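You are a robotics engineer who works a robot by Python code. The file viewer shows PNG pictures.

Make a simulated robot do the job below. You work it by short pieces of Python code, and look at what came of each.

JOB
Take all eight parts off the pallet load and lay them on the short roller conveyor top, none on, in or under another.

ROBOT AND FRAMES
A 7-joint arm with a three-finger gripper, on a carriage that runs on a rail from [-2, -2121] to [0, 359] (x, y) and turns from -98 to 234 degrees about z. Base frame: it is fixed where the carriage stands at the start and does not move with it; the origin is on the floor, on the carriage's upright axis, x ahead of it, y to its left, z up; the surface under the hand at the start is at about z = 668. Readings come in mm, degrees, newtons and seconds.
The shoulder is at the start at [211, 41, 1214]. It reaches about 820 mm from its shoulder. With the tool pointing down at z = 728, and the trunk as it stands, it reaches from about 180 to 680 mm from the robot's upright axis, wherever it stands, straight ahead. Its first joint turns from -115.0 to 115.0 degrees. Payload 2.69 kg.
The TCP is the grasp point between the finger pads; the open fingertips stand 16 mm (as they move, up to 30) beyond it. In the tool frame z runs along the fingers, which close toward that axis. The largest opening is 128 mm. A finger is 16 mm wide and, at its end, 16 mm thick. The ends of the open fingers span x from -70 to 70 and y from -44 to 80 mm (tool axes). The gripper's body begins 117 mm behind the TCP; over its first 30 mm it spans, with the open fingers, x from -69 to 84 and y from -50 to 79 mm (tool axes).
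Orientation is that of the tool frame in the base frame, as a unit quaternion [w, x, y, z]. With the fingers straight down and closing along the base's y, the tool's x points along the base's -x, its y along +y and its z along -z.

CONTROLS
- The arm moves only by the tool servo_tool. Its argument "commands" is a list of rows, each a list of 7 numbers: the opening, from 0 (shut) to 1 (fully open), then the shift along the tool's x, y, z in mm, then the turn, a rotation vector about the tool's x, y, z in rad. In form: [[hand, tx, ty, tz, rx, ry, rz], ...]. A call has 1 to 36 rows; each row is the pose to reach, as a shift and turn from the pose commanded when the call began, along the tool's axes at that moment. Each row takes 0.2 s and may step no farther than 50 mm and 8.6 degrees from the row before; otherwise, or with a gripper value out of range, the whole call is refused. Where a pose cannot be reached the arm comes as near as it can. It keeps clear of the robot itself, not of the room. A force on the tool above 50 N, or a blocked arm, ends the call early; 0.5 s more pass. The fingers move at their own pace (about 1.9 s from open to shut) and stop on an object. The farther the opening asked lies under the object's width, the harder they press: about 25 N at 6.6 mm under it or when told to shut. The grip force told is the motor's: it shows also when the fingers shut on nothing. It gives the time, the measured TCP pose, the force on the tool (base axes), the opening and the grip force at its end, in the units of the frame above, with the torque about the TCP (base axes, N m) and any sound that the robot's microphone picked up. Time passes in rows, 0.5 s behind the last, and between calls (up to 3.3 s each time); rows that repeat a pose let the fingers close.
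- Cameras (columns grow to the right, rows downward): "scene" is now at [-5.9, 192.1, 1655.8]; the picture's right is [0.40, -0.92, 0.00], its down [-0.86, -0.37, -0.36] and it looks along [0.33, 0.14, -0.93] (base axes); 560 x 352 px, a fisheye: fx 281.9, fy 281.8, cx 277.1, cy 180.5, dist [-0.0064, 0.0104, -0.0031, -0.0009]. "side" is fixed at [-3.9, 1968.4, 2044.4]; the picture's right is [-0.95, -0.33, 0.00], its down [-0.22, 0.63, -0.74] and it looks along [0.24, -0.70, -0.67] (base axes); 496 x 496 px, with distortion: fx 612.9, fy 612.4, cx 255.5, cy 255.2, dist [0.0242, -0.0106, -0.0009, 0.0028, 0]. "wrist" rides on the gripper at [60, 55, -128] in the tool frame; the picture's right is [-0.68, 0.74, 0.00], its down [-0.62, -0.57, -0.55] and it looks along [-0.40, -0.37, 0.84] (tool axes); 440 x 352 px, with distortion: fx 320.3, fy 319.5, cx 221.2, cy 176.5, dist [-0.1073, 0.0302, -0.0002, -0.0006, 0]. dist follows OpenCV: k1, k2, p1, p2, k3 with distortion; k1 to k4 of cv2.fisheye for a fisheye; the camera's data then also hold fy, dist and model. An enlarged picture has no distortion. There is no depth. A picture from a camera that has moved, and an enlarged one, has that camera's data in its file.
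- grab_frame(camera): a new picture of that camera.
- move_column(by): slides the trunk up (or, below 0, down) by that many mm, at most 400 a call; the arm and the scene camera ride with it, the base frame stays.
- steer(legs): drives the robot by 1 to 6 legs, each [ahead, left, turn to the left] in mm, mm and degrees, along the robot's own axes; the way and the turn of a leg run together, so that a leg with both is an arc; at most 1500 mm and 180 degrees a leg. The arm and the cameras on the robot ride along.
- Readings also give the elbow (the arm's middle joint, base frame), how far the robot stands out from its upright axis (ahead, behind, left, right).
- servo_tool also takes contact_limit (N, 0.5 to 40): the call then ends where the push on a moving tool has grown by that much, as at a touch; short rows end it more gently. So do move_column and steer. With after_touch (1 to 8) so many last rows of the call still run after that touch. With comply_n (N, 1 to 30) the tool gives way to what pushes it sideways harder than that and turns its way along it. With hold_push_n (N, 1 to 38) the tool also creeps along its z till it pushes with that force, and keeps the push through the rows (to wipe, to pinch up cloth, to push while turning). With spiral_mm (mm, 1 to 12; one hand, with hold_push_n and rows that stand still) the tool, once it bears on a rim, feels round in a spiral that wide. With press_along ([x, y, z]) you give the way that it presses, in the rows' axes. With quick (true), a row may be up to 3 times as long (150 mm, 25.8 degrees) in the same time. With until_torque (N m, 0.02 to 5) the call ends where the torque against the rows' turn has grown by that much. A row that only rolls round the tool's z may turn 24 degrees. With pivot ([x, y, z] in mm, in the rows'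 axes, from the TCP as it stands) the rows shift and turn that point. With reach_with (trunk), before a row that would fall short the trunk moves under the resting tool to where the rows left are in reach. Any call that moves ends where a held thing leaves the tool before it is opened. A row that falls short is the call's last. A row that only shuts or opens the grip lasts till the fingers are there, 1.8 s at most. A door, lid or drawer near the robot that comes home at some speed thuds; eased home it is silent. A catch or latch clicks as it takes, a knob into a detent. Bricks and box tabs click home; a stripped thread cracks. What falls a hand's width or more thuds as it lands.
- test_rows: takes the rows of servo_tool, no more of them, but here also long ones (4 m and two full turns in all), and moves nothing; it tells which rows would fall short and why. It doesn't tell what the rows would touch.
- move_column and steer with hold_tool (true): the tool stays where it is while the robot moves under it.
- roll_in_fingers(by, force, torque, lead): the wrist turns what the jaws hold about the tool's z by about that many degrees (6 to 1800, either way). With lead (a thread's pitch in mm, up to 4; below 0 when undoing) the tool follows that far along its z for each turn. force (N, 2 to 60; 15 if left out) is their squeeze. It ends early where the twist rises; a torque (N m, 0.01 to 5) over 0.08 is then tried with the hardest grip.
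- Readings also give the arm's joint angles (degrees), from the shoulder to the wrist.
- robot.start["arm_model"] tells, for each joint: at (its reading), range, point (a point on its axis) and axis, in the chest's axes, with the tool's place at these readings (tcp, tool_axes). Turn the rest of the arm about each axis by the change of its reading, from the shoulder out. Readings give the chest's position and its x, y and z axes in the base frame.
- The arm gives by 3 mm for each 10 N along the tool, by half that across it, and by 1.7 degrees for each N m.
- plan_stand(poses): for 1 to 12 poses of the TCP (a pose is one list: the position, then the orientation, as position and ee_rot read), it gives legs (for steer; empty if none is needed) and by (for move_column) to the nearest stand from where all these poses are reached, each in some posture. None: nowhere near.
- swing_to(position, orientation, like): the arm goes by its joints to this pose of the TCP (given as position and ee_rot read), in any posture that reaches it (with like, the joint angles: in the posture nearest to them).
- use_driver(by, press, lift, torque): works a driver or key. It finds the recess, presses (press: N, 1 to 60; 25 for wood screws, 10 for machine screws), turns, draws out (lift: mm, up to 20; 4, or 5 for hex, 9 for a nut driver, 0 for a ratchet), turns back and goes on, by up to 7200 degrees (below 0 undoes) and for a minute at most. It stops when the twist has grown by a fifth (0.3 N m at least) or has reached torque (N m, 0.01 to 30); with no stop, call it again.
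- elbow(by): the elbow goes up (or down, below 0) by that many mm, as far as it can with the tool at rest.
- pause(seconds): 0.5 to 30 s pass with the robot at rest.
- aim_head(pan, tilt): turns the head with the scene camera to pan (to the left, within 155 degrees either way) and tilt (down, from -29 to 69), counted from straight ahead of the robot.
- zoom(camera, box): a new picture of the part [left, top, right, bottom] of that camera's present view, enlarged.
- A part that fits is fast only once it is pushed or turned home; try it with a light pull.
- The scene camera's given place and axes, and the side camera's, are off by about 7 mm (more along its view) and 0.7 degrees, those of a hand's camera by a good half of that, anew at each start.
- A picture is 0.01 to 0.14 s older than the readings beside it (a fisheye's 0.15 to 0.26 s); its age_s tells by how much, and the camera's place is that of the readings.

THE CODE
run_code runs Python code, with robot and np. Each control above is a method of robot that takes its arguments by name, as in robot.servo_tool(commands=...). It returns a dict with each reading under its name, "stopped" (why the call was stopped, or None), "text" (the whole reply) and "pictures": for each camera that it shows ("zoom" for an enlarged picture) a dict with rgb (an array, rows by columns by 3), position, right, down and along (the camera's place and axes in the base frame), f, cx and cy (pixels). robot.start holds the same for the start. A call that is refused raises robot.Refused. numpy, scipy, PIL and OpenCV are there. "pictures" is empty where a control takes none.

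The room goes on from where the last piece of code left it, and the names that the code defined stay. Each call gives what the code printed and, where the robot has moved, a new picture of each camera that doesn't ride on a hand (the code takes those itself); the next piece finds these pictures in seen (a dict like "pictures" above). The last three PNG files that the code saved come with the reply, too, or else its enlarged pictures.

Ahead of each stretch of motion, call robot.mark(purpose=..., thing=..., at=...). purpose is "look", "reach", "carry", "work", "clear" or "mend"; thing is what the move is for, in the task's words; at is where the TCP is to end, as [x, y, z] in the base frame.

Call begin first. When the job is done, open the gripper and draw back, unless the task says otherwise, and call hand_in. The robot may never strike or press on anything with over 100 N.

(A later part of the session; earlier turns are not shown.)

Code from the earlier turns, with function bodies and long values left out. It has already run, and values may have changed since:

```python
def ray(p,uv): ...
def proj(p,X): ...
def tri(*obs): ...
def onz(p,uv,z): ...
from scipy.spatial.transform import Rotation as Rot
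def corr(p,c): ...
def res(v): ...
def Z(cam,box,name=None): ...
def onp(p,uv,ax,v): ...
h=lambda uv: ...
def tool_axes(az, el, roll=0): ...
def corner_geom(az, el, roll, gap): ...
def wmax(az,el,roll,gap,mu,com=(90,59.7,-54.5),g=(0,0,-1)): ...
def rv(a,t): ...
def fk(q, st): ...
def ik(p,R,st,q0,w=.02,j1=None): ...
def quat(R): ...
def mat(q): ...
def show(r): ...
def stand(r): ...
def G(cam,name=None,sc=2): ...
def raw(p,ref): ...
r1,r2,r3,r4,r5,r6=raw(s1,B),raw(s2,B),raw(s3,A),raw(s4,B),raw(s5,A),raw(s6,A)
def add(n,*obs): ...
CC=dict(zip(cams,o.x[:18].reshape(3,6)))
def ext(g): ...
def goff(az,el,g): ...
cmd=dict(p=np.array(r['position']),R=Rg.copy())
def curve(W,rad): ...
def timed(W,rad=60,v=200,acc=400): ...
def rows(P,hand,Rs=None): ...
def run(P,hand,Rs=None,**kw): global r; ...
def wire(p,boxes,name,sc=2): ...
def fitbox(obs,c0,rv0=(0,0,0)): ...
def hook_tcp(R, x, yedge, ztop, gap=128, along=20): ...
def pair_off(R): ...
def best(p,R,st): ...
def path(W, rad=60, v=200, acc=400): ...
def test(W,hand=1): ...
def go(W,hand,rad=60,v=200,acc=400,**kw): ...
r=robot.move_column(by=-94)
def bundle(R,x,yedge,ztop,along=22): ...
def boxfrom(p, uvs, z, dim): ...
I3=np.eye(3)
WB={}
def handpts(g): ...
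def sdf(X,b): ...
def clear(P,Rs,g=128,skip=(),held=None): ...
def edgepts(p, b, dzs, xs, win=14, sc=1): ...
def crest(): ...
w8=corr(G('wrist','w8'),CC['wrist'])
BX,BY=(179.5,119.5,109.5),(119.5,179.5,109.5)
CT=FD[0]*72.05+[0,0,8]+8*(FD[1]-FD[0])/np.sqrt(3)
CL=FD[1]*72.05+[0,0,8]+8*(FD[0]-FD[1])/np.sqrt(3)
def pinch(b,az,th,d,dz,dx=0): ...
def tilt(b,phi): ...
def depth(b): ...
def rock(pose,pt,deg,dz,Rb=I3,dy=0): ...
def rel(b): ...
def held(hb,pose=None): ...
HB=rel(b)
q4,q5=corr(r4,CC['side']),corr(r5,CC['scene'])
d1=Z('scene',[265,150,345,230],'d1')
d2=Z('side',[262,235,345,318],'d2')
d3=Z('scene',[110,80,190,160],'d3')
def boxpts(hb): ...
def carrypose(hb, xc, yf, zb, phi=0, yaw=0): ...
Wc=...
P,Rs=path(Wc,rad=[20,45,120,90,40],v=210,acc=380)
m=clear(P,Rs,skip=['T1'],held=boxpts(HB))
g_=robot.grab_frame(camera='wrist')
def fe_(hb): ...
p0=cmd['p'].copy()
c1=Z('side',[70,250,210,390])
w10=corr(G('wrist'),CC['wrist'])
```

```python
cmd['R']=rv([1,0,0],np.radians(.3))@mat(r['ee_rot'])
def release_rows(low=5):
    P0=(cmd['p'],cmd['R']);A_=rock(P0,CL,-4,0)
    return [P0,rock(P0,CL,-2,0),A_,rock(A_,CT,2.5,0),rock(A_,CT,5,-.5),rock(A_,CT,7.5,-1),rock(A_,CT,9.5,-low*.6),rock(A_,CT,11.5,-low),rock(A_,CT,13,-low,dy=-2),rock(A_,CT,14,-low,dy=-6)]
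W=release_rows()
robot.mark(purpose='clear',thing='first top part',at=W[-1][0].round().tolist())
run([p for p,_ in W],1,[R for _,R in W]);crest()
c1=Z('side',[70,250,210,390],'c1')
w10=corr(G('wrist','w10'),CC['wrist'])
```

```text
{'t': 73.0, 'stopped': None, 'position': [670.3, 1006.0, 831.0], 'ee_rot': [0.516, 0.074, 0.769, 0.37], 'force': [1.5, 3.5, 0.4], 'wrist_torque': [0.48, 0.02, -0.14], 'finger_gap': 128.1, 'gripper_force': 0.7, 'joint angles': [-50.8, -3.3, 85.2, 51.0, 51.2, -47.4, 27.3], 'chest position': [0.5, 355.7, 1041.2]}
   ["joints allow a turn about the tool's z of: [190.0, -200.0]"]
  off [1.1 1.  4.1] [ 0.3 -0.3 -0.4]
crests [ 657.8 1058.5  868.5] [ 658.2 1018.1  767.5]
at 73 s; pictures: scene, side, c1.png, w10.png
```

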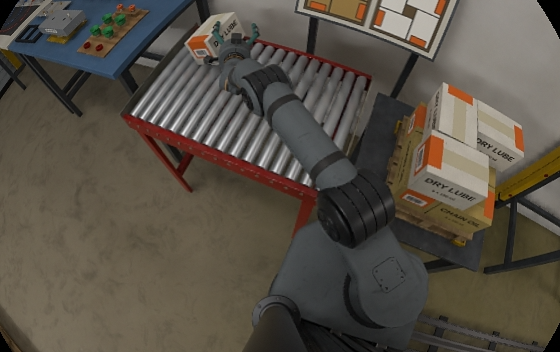

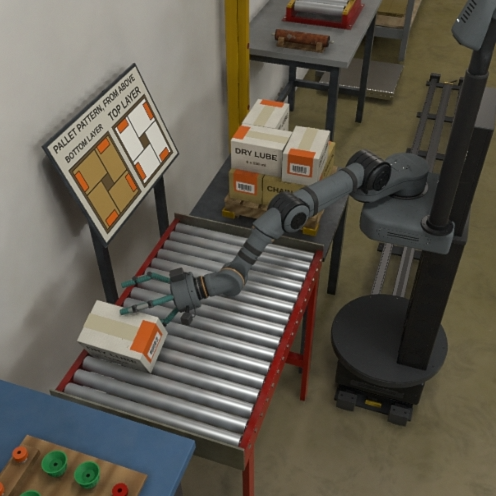

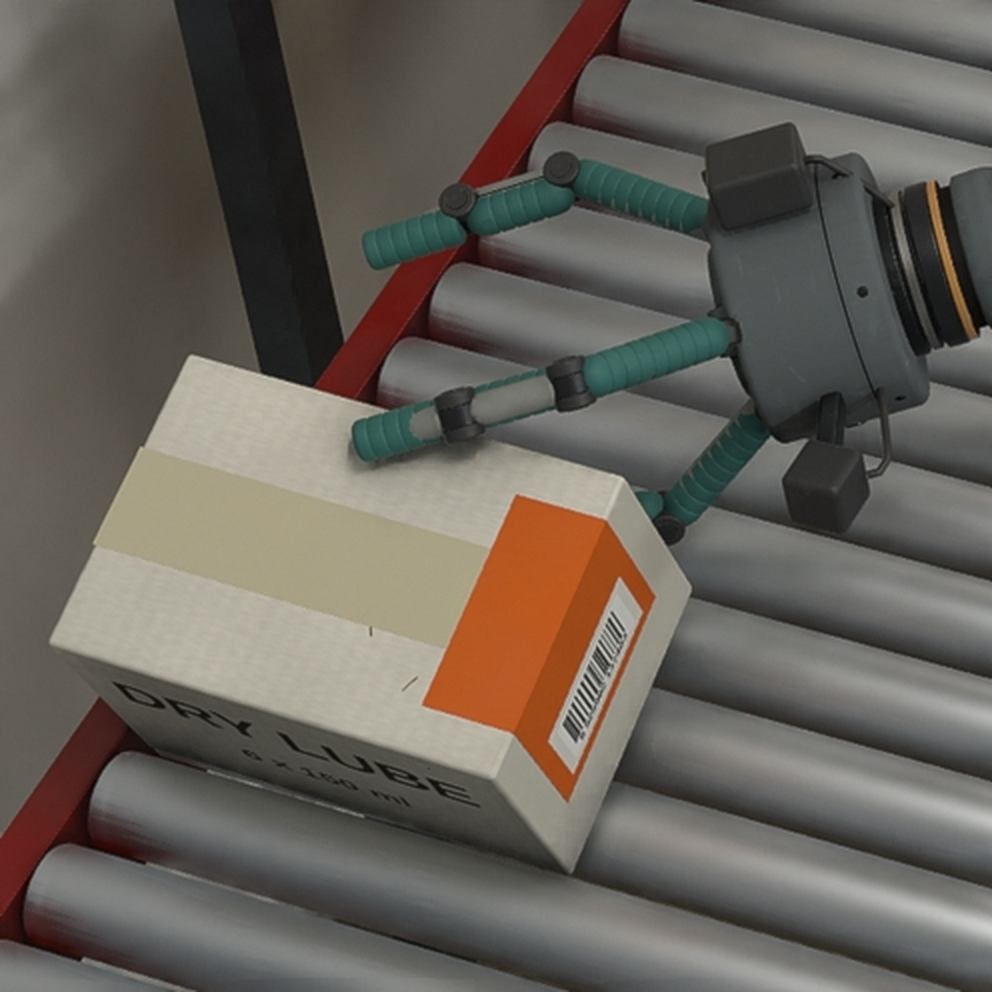

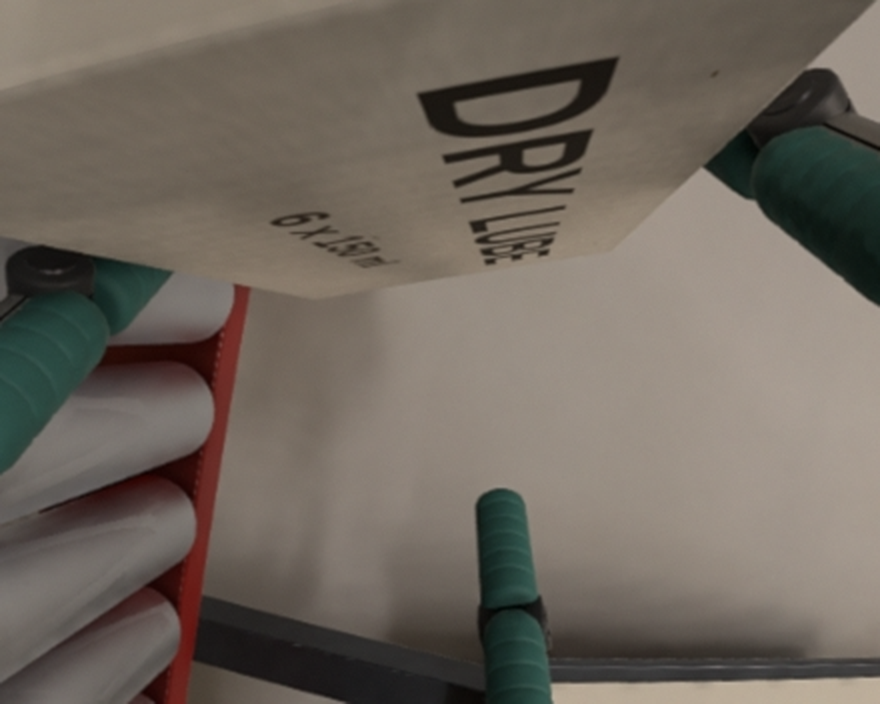

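```python
P0=(cmd['p'],cmd['R'])
W=[rock(P0,CT,0,-3),rock(P0,CT,.7,-6),rock(P0,CT,2,-8.5),rock(P0,CT,3.5,-10),rock(P0,CT,5,-11),rock(P0,CT,7,-12)]
run([p for p,_ in W],1,[R for _,R in W]);crest()
c1=Z('side',[70,250,210,390],'c1')
w10=corr(G('wrist','w10'),CC['wrist'])
```

```text
{'t': 74.5, 'stopped': None, 'position': [672.0, 1004.4, 834.6], 'ee_rot': [0.523, 0.052, 0.782, 0.336], 'force': [4.3, 5.9, 9.1], 'wrist_torque': [1.58, -0.06, -0.22], 'finger_gap': 128.1, 'gripper_force': 0.7, 'joint angles': [-52.2, -1.6, 83.8, 51.0, 53.9, -44.4, 18.7], 'chest position': [-0.5, 354.9, 1040.2]}
   ["joints allow a turn about the tool's z of: [210.0, -180.0]"]
  off [ 2.8  3.5 13. ] [ 2.4 -0.9 -0.6]
crests [ 659.4 1060.   867.4] [ 660.5 1011.   770.2]
at 74 s; pictures: scene, side, c1.png, w10.png
```

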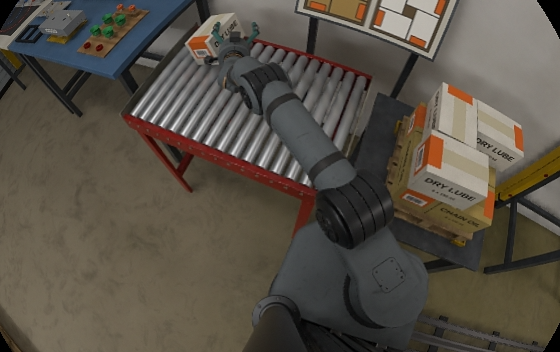

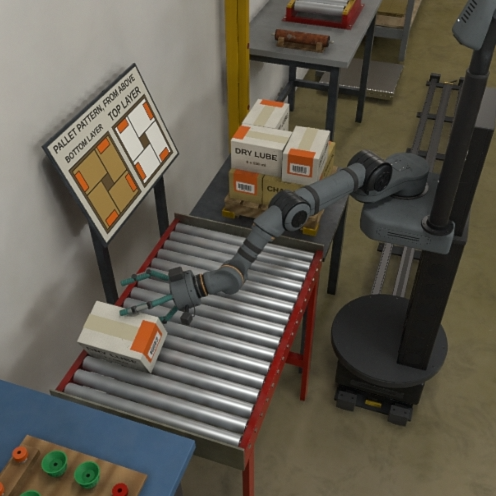

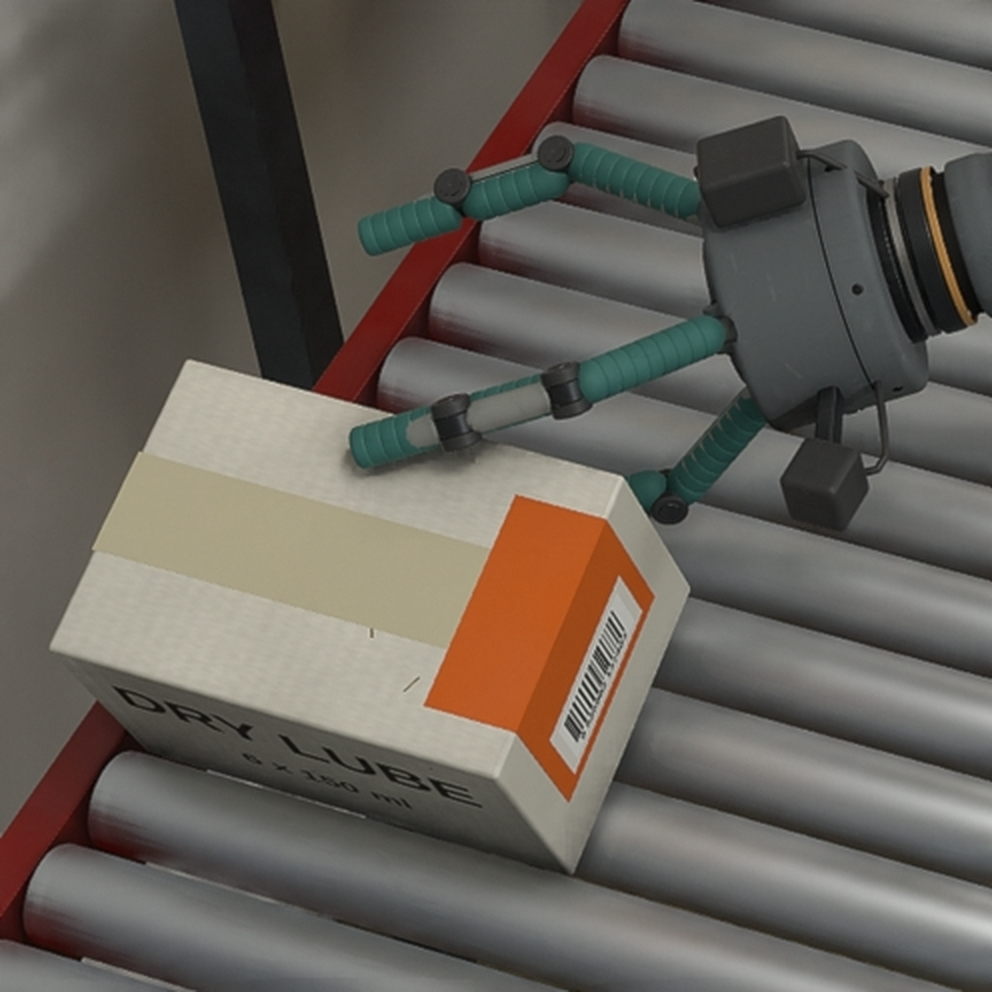

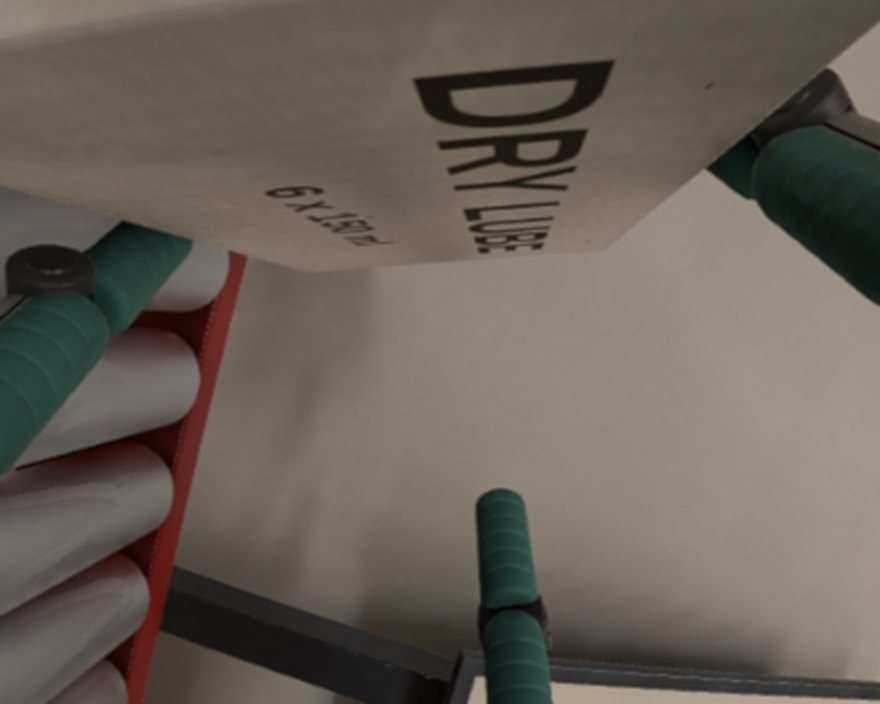

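```python
P0=(cmd['p'],cmd['R'])
W=[rock(P0,CT,1,.5),rock(P0,CT,2,1),rock(P0,CT,3,1),rock(P0,CT,4,0)]
run([p for p,_ in W],1,[R for _,R in W]);crest()
c1=Z('side',[70,250,210,390],'c1')
w10=corr(G('wrist','w10'),CC['wrist'])
```

```text
{'t': 75.5, 'stopped': None, 'position': [670.5, 1002.8, 840.8], 'ee_rot': [0.523, 0.037, 0.791, 0.316], 'force': [2.8, 6.8, 9.5], 'wrist_torque': [1.9, 0.2, -0.29], 'finger_gap': 128.1, 'gripper_force': 0.8, 'joint angles': [-53.3, -0.5, 82.2, 51.3, 56.6, -42.1, 12.2], 'chest position': [-0.8, 354.7, 1040.2]}
   ["joints allow a turn about the tool's z of: [220.0, -180.0]"]
  off [ 1.3  3.9 15.2] [ 3.3 -0.8 -0.4]
crests [ 657.8 1060.   870.6] [ 658.9 1006.   776.2]
at 75 s; pictures: scene, side, c1.png, w10.png
```

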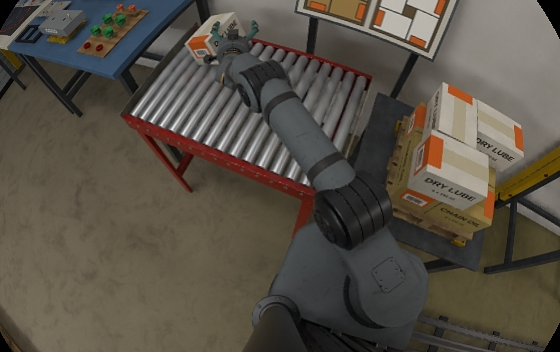

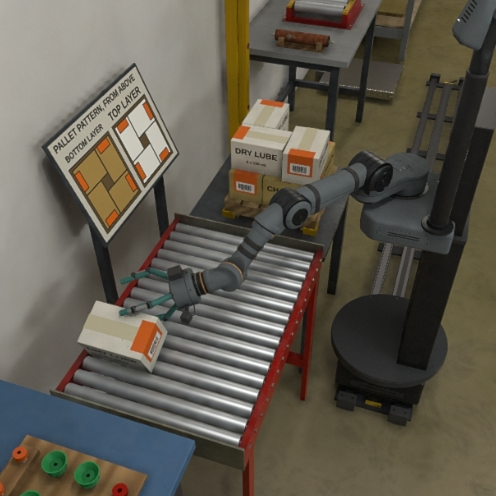

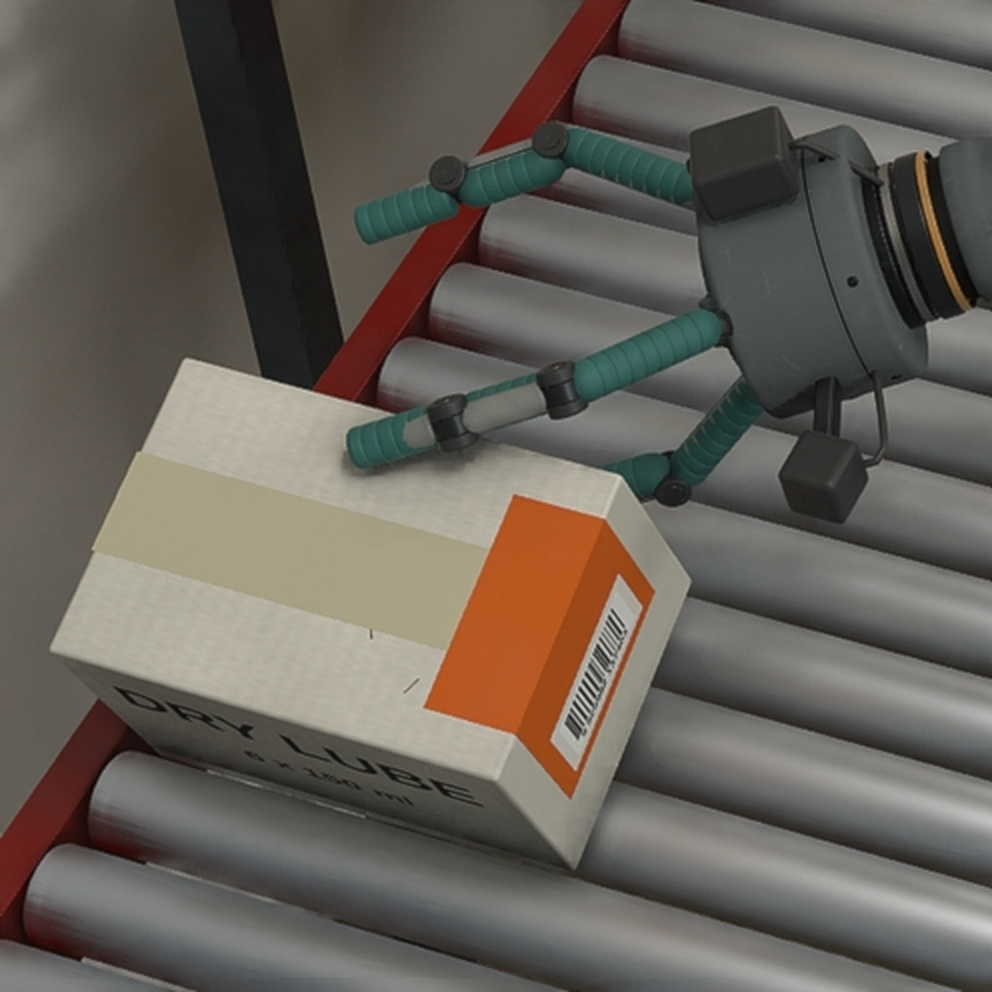

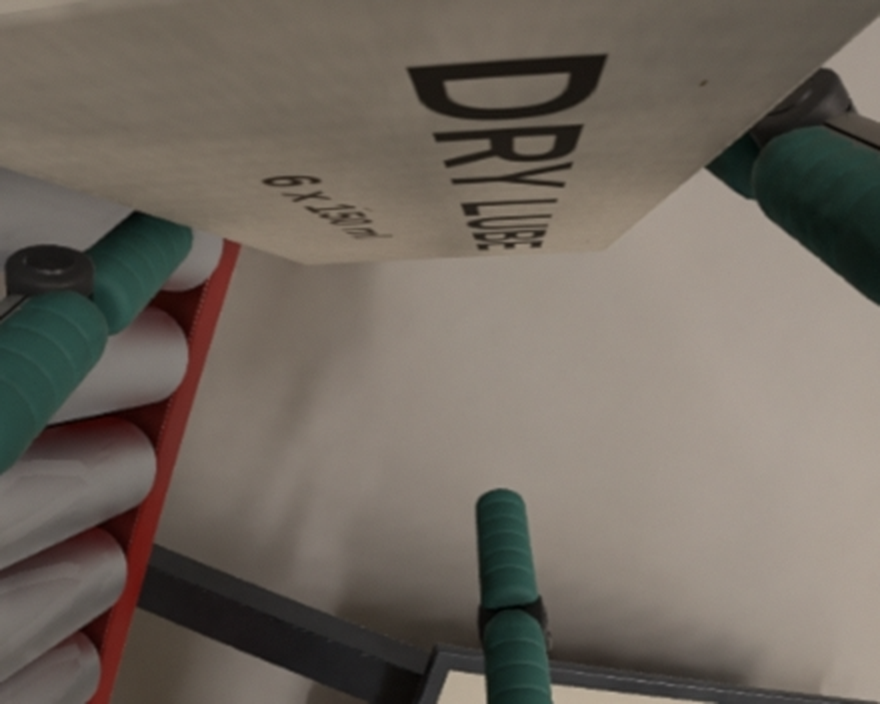

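```python
P0=(cmd['p'],cmd['R'])
W=[rock(P0,CT,.8,-1),rock(P0,CT,1.6,-2),rock(P0,CT,2.4,-3)]
run([p for p,_ in W],1,[R for _,R in W]);crest()
c1=Z('side',[70,250,210,390],'c1')
w10=corr(G('wrist','w10'),CC['wrist'])
```

```text
{'t': 76.7, 'stopped': None, 'position': [669.5, 996.4, 830.0], 'ee_rot': [0.519, 0.009, 0.809, 0.274], 'force': [1.3, 0.6, 3.0], 'wrist_torque': [0.16, 0.04, -0.08], 'finger_gap': 127.9, 'gripper_force': 0.3, 'joint angles': [-54.5, 1.1, 80.9, 52.7, 60.2, -39.5, 2.9], 'chest position': [-0.1, 355.2, 1040.1]}
   ["joints allow a turn about the tool's z of: [220.0, -170.0]"]
  off [ 0.3 -1.4  4.9] [-0.4 -0.2 -0.1]
crests [ 656.8 1056.4  853.7] [657.2 992.6 765.5]
at 77 s; pictures: scene, side, c1.png, w10.png
```

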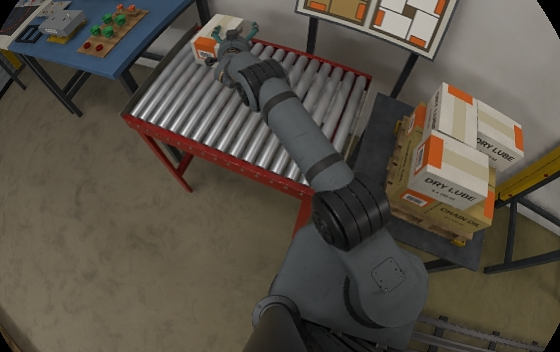

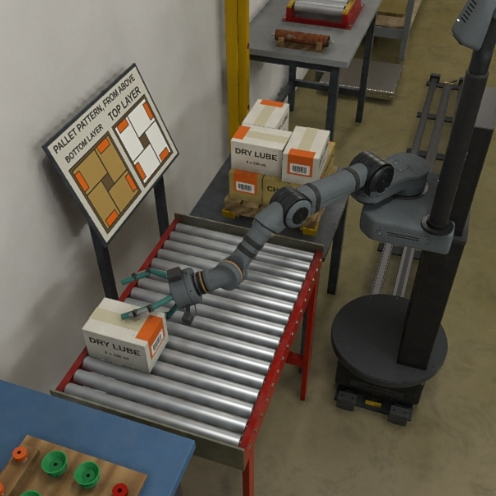

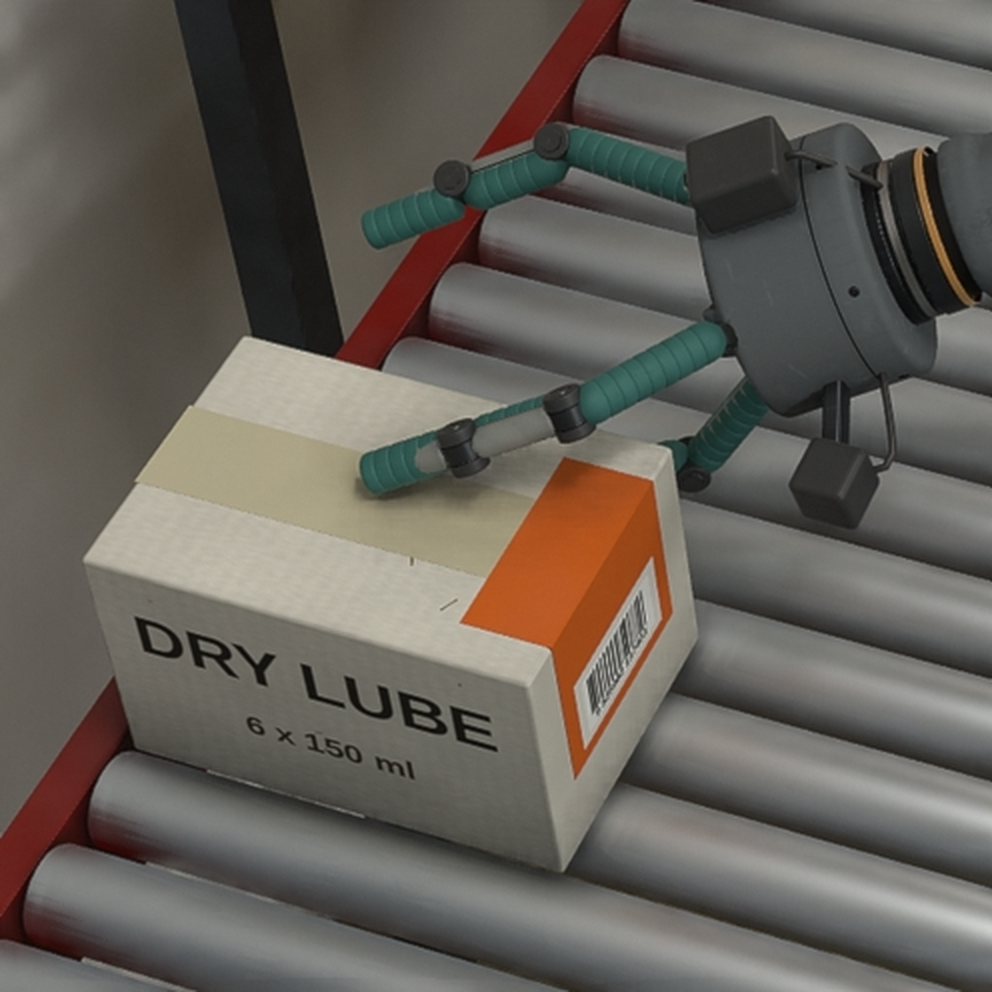

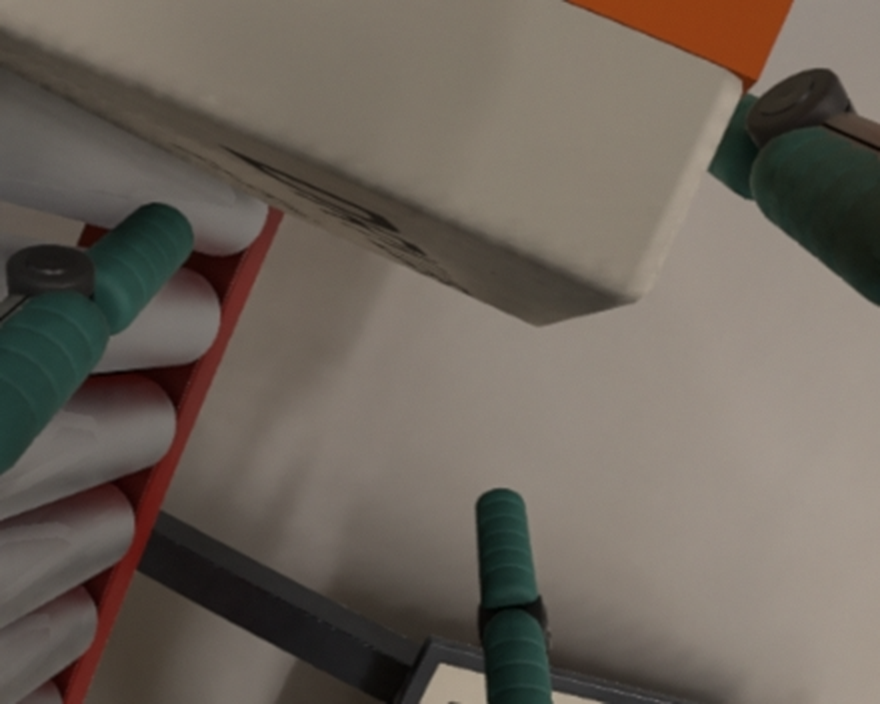

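```python
WB['T1']=boxfrom(c1,{'++':(84,560),'-+':(529,686),'--':(672,448),'+-':(246,336)},847.5,BX)
WB['T3']=(np.array([521,24.2,959.3]),BY,I3);WB['T4']=(np.array([457.7,205.7,959.3]),BX,I3)
for n in ('B1','B2','B3','B4'): WB[n]=(np.r_[WB[n][0][:2],850],BY if n in('B1','B4') else BX,I3)
def sync():
    cmd['p']=np.array(r['position']);cmd['R']=mat(r['ee_rot'])
sync();cmd['p']=cmd['p']-[0,0,1.5]
az=32
def Rt(th,a=32): return rv([1,0,0],np.radians(-th))@tool_axes(a,0,-30)
b=WB['T3']
Wp=[(cmd['p']+[-8,-35,45],cmd['R']),(np.array([670,520,1045]),Rt(30)),(np.array([625,150,1060]),Rt(30)),pinch(b,az,30,10,122),pinch(b,az,13,10.5,5)]
P,Rs=path(Wp,rad=[30,120,100,60],v=235,acc=450);print(len(P));m=clear(P,Rs);assert m[3:-2].min()>14
robot.mark(purpose='reach',thing='second top part',at=pinch(b,az,0,10,0)[0].round().tolist())
go(Wp,1,rad=[30,120,100,60],v=235,acc=450);crest()
w8=corr(G('wrist'),CC['wrist']);wire(w8,[b],'w8')
c1=Z('side',[235,70,345,180]);wire(c1,[b],'c1')
```

```text
[ 569.5 1013.   847.5] yaw -0.2 res 0.4
30
T1:10 T1:31 T1:55 conv:77 conv:94 sign:103 sign:102 sign:101 sign:100 sign:100 sign:99 sign:100 T2:98 T4:90 T4:57 T4:23 T4:10 T4:12 T4:14 T3:15 T3:15 T3:14 T3:13 T3:14 T3:24 T3:29 T3:22 T3:14 T3:9 T3:5
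Traceback (most recent call last):
  File "code49", line 12, in <module>
    P,Rs=path(Wp,rad=[30,120,100,60],v=235,acc=450);print(len(P));m=clear(P,Rs);assert m[3:-2].min()>14
                                                                                       ^^^^^^^^^^^^^^^^
AssertionError
at 77 s; pictures: none, as the robot has not moved
```

```python
Wp=[(cmd['p']+[-8,-35,45],cmd['R']),(np.array([670,520,1063]),Rt(30)),(np.array([625,150,1072]),Rt(30)),pinch(b,az,30,10,130),pinch(b,az,13,10.5,5)]
P,Rs=path(Wp,rad=[30,120,100,60],v=235,acc=450);print(len(P));m=clear(P,Rs);assert m[3:-4].min()>14
go(Wp,1,rad=[30,120,100,60],v=235,acc=450);crest()
w8=corr(G('wrist'),CC['wrist']);wire(w8,[b],'w8')
c1=Z('side',[235,70,345,180]);wire(c1,[b],'c1')
```

```text
30
T1:10 T1:31 T1:57 conv:81 conv:99 sign:103 sign:102 sign:101 sign:100 sign:100 sign:99 sign:100 sign:102 T4:103 T4:65 T4:37 T4:25 T4:26 T4:27 T3:27 T3:27 T3:25 T3:22 T3:23 T3:27 T3:30 T3:22 T3:14 T3:9 T3:5
{'t': 83.1, 'stopped': None, 'position': [594.5, -11.4, 925.0], 'ee_rot': [0.508, 0.11, 0.741, 0.425], 'force': [0.0, 0.5, -0.2], 'wrist_torque': [0.02, 0.01, -0.02], 'finger_gap': 127.9, 'gripper_force': 0.1, 'joint angles': [62.4, -2.7, 65.0, 80.4, -62.7, -101.9, 114.9], 'chest position': [-0.1, 355.4, 1040.4]}
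   ["joints allow a turn about the tool's z of: [50.0, -340.0]"]
  off [-2.6  0.   5.9] [-0.6 -0.1  0.2]
crests [581.9  35.1 969.7] [582.3   9.6 863.9]
at 83 s; pictures: scene, side, w8.png, c1.png
```

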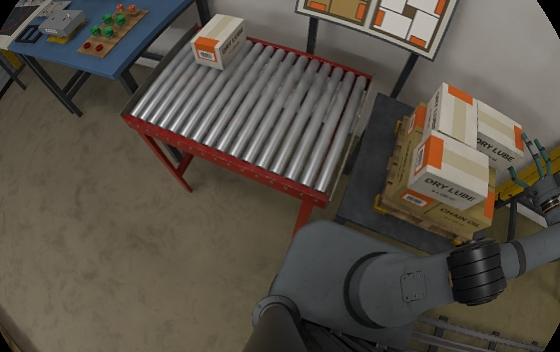

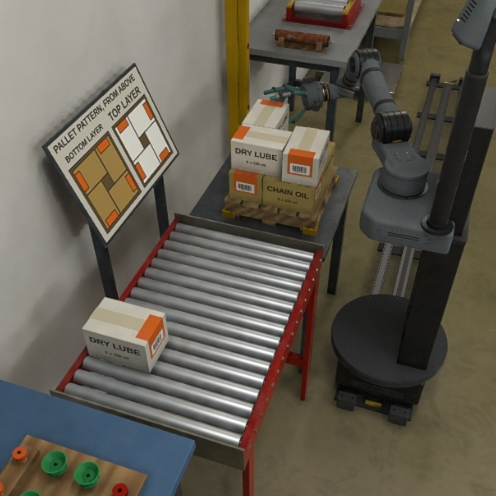

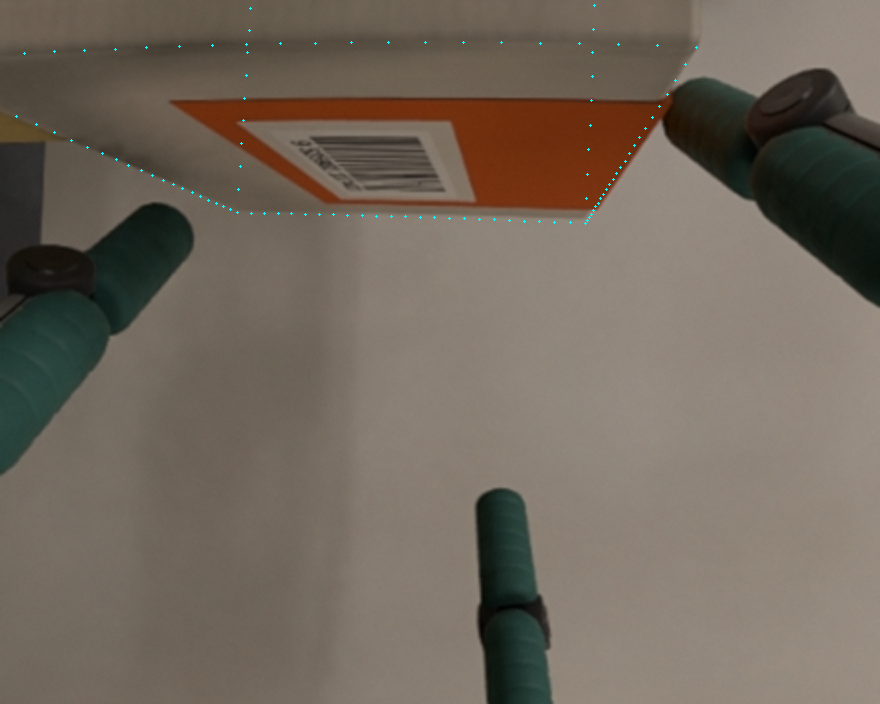

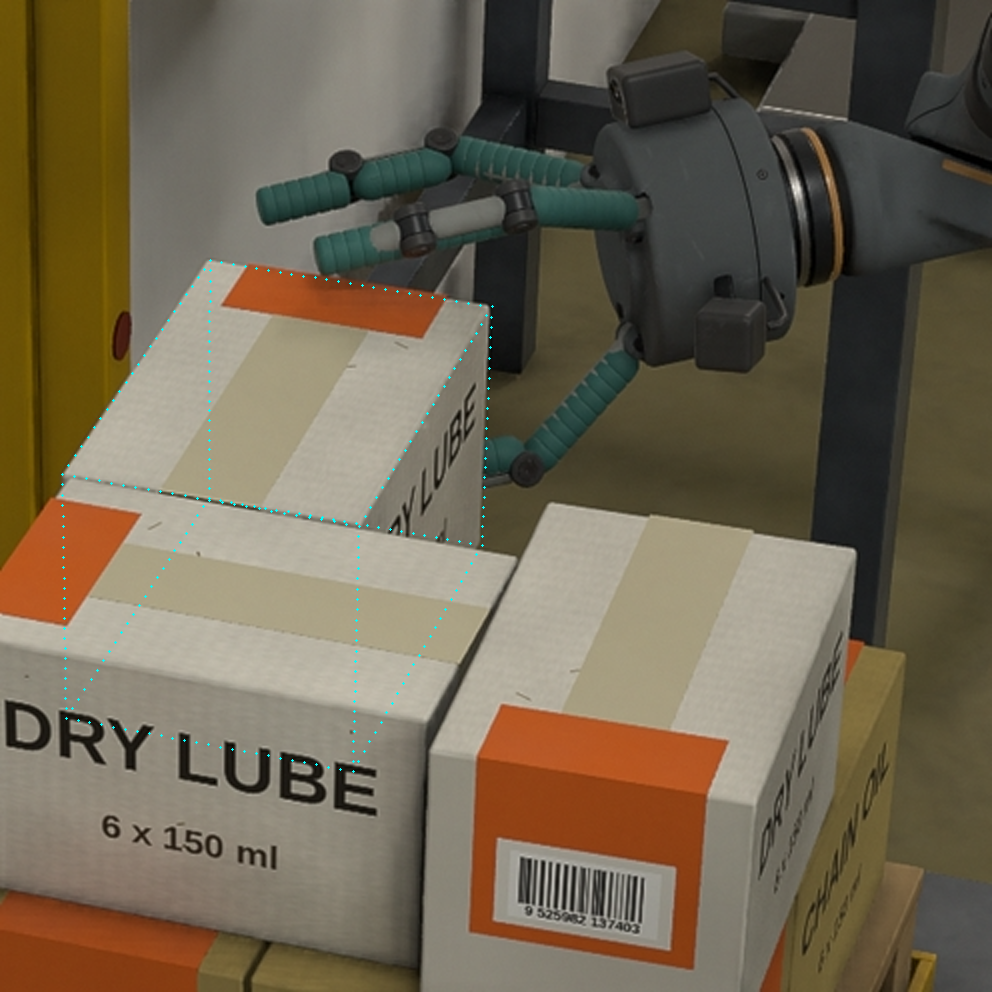

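```python
def insert(b,d=11,dz=-6.5,az=32):
    sync()
    W=[pinch(b,az,th,d,z_) for th,z_ in [(13,3),(12.5,-3),(11.5,dz),(9.5,dz),(7.5,dz),(5.5,dz),(3.5,dz),(1.5,dz),(-.3,dz+1)]]
    run([p for p,_ in W],1,[R for _,R in W]);crest();depth(b)
insert(b)
w8=corr(G('wrist'),CC['wrist']);wire(w8,[b],'w8')
c1=Z('side',[235,70,345,180]);wire(c1,[b],'c1')
```

```text
{'t': 85.1, 'stopped': None, 'position': [597.3, 1.7, 903.1], 'ee_rot': [0.491, 0.175, 0.684, 0.51], 'force': [2.4, -0.3, 13.0], 'wrist_torque': [0.05, 0.11, -0.11], 'finger_gap': 127.9, 'gripper_force': 0.4, 'joint angles': [62.3, -3.3, 73.6, 77.5, -54.5, -109.7, 124.8], 'chest position': [-0.6, 356.1, 1040.6]}
   ["joints allow a turn about the tool's z of: [40.0, -350.0]"]
  off [0.2 1.  3.9] [ 0.2  0.1 -0.3]
crests [585.2  36.1 957.8] [585.1  37.  849. ]
depths [64.2 11.9 -1.5] [  64.1   12.8 -110.3]
at 85 s; pictures: scene, side, w8.png, c1.png
```

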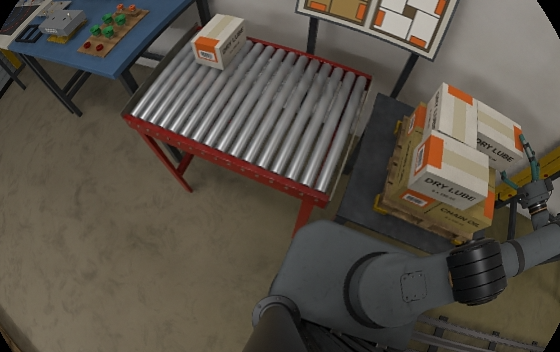

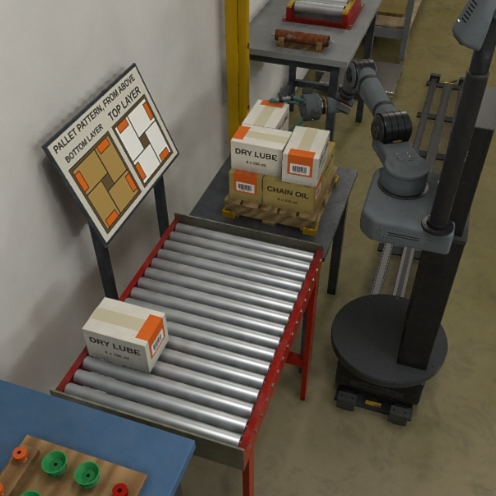

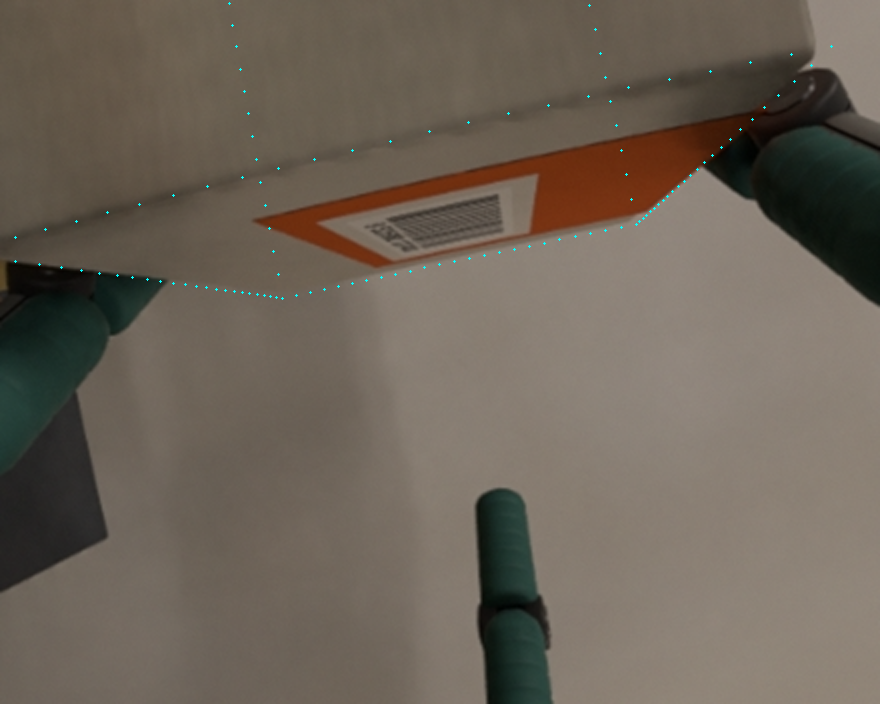

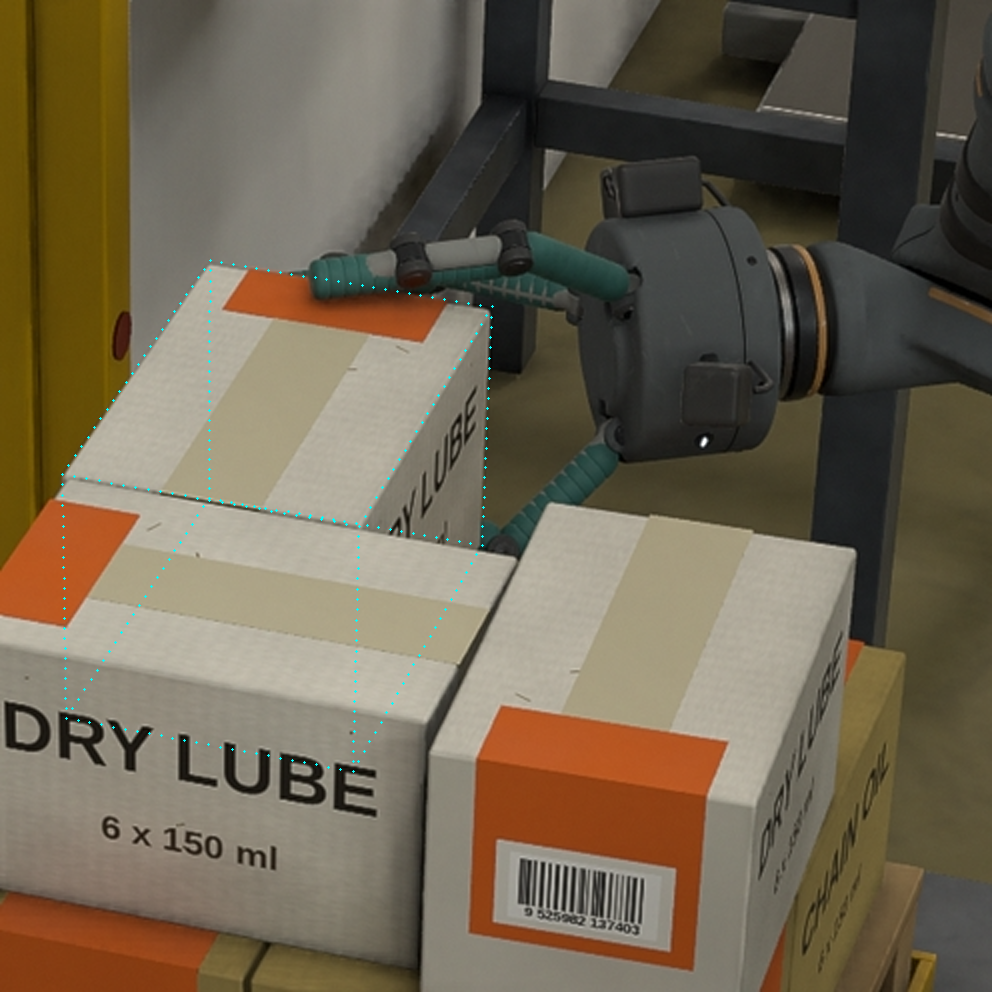

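```python
b=(b[0]+[0,0,-1],b[1],b[2]);HB=rel(b)
robot.mark(purpose='carry',thing='second top part',at=carrypose(HB,487,1035,738,10)[0].round().tolist())
def closelift(dv=(0,-9,25)):
    p0,R0=cmd['p'].copy(),cmd['R'].copy()
    P,Rs=path([(p0+[dv[0]*.6,dv[1]*.6,6],R0),(p0+dv,R0)],rad=4,v=55,acc=170)
    run(np.r_[[p0]*2,P],0.88,[R0]*2+Rs)
closelift();print(fe_(HB))
w10=corr(G('wrist'),CC['wrist']);wire(w10,[held(HB)],'w10')
c1=Z('side',[235,70,345,180]);wire(c1,[held(HB)],'c1')
```

```text
{'t': 87.2, 'stopped': None, 'position': [597.0, -7.8, 922.7], 'ee_rot': [0.495, 0.168, 0.688, 0.504], 'force': [-0.1, -0.5, -8.8], 'wrist_torque': [-0.94, -0.12, 0.0], 'finger_gap': 127.2, 'gripper_force': 21.7, 'joint angles': [62.7, -3.3, 70.6, 77.5, -55.2, -109.7, 126.6], 'chest position': [1.4, 355.0, 1041.3]}
   ["joints allow a turn about the tool's z of: [40.0, -350.0]"]
  off [-0.1  0.5 -1.5] [-1.  -0.3 -0.2]
(array([580.6, 193. , 864.2]), array([-1.2, -0.4,  0.1]))
at 87 s; pictures: scene, side, w10.png, c1.png
```

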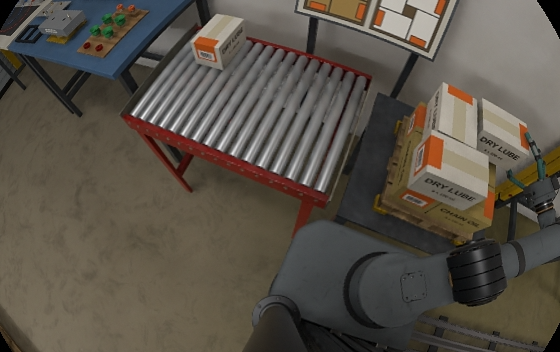

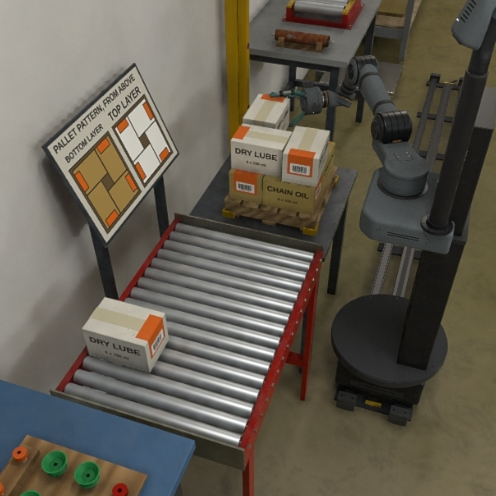

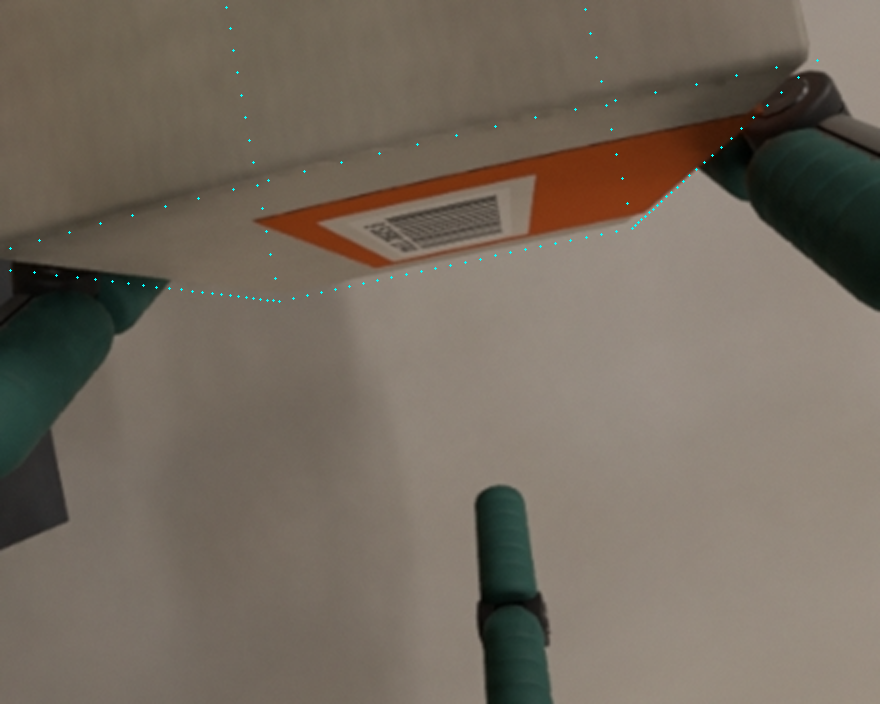

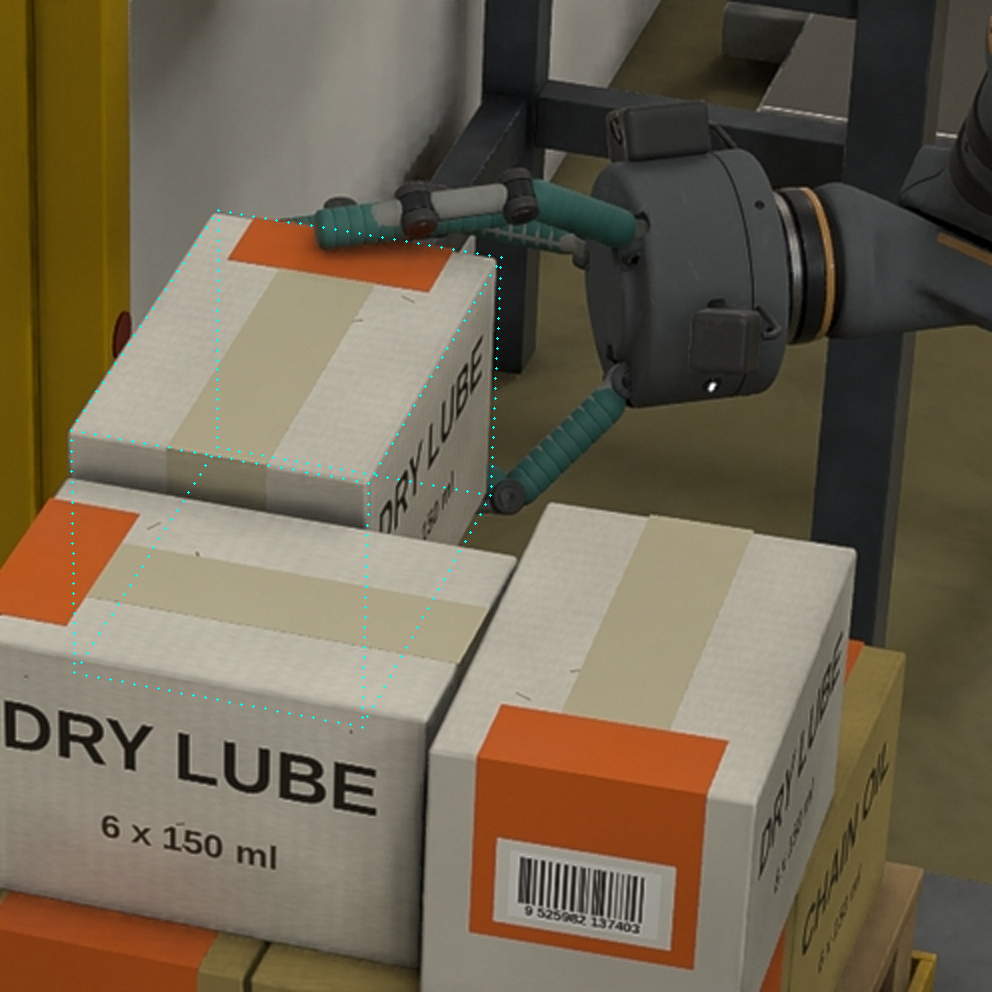

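```python
def carry(name,Wc,rad,v=215,acc=400,skipn=4,mn=14):
    P,Rs=path(Wc,rad=rad,v=v,acc=acc);print(len(P));m=clear(P,Rs,skip=[name],held=boxpts(HB));assert m[skipn:-2].min()>mn
    robot.mark(purpose='carry',thing=NM[name],at=(Wc[-1][0]-[0,0,12]).round().tolist())
    go(Wc,.88,rad=rad,v=v,acc=acc);print(fe_(HB))
NM=dict(T1='first top part',T3='second top part',T2='third top part',T4='fourth top part',B1='first bottom part',B3='second bottom part',B2='third bottom part',B4='fourth bottom part')
Wc=[carrypose(HB,581,4,1030),carrypose(HB,660,300,1018),carrypose(HB,660,590,1005,3),carrypose(HB,480,900,890,7),carrypose(HB,483,1068,800,9),carrypose(HB,485,1070,754,9.5)]
carry('T3',Wc,[45,120,90,120,40],skipn=2,mn=11)
w10=corr(G('wrist'),CC['wrist']);wire(w10,[held(HB)],'w10')
c1=Z('side',[60,270,240,450]);wire(c1,[held(HB)],'c1')
```

```text
36
T4:12 T4:14 T4:17 T4:29 T4:52 T4:65 T4:69 T4:67 T4:66 T4:48 T4:36 T4:35 T4:33 T4:32 T4:41 T2:54 T2:55 T2:56 T2:59 T2:73 T2:94 T2:118 T2:144 T1:152 T1:120 T1:91 T1:69 T1:54 T1:42 T1:33 T1:29 T1:28 T1:27 T1:26 plate1:16 plate1:14
{'t': 95.1, 'stopped': None, 'position': [509.3, 1062.0, 842.7], 'ee_rot': [0.503, 0.138, 0.724, 0.452], 'force': [0.9, -0.5, -8.2], 'wrist_torque': [-0.99, -0.11, -0.07], 'finger_gap': 127.2, 'gripper_force': 21.7, 'joint angles': [-50.4, -24.6, 83.2, 61.8, 72.7, -72.4, 45.6], 'chest position': [1.4, 356.9, 1039.2]}
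   ["joints allow a turn about the tool's z of: [170.0, -220.0]"]
  off [7.8 2.8 1.8] [ 0.3  0.3 -0.3]
(array([ 493.3, 1252.8,  756.8]), array([-9.2,  0.3, -0.3]))
at 95 s; pictures: scene, side, w10.png, c1.png
```

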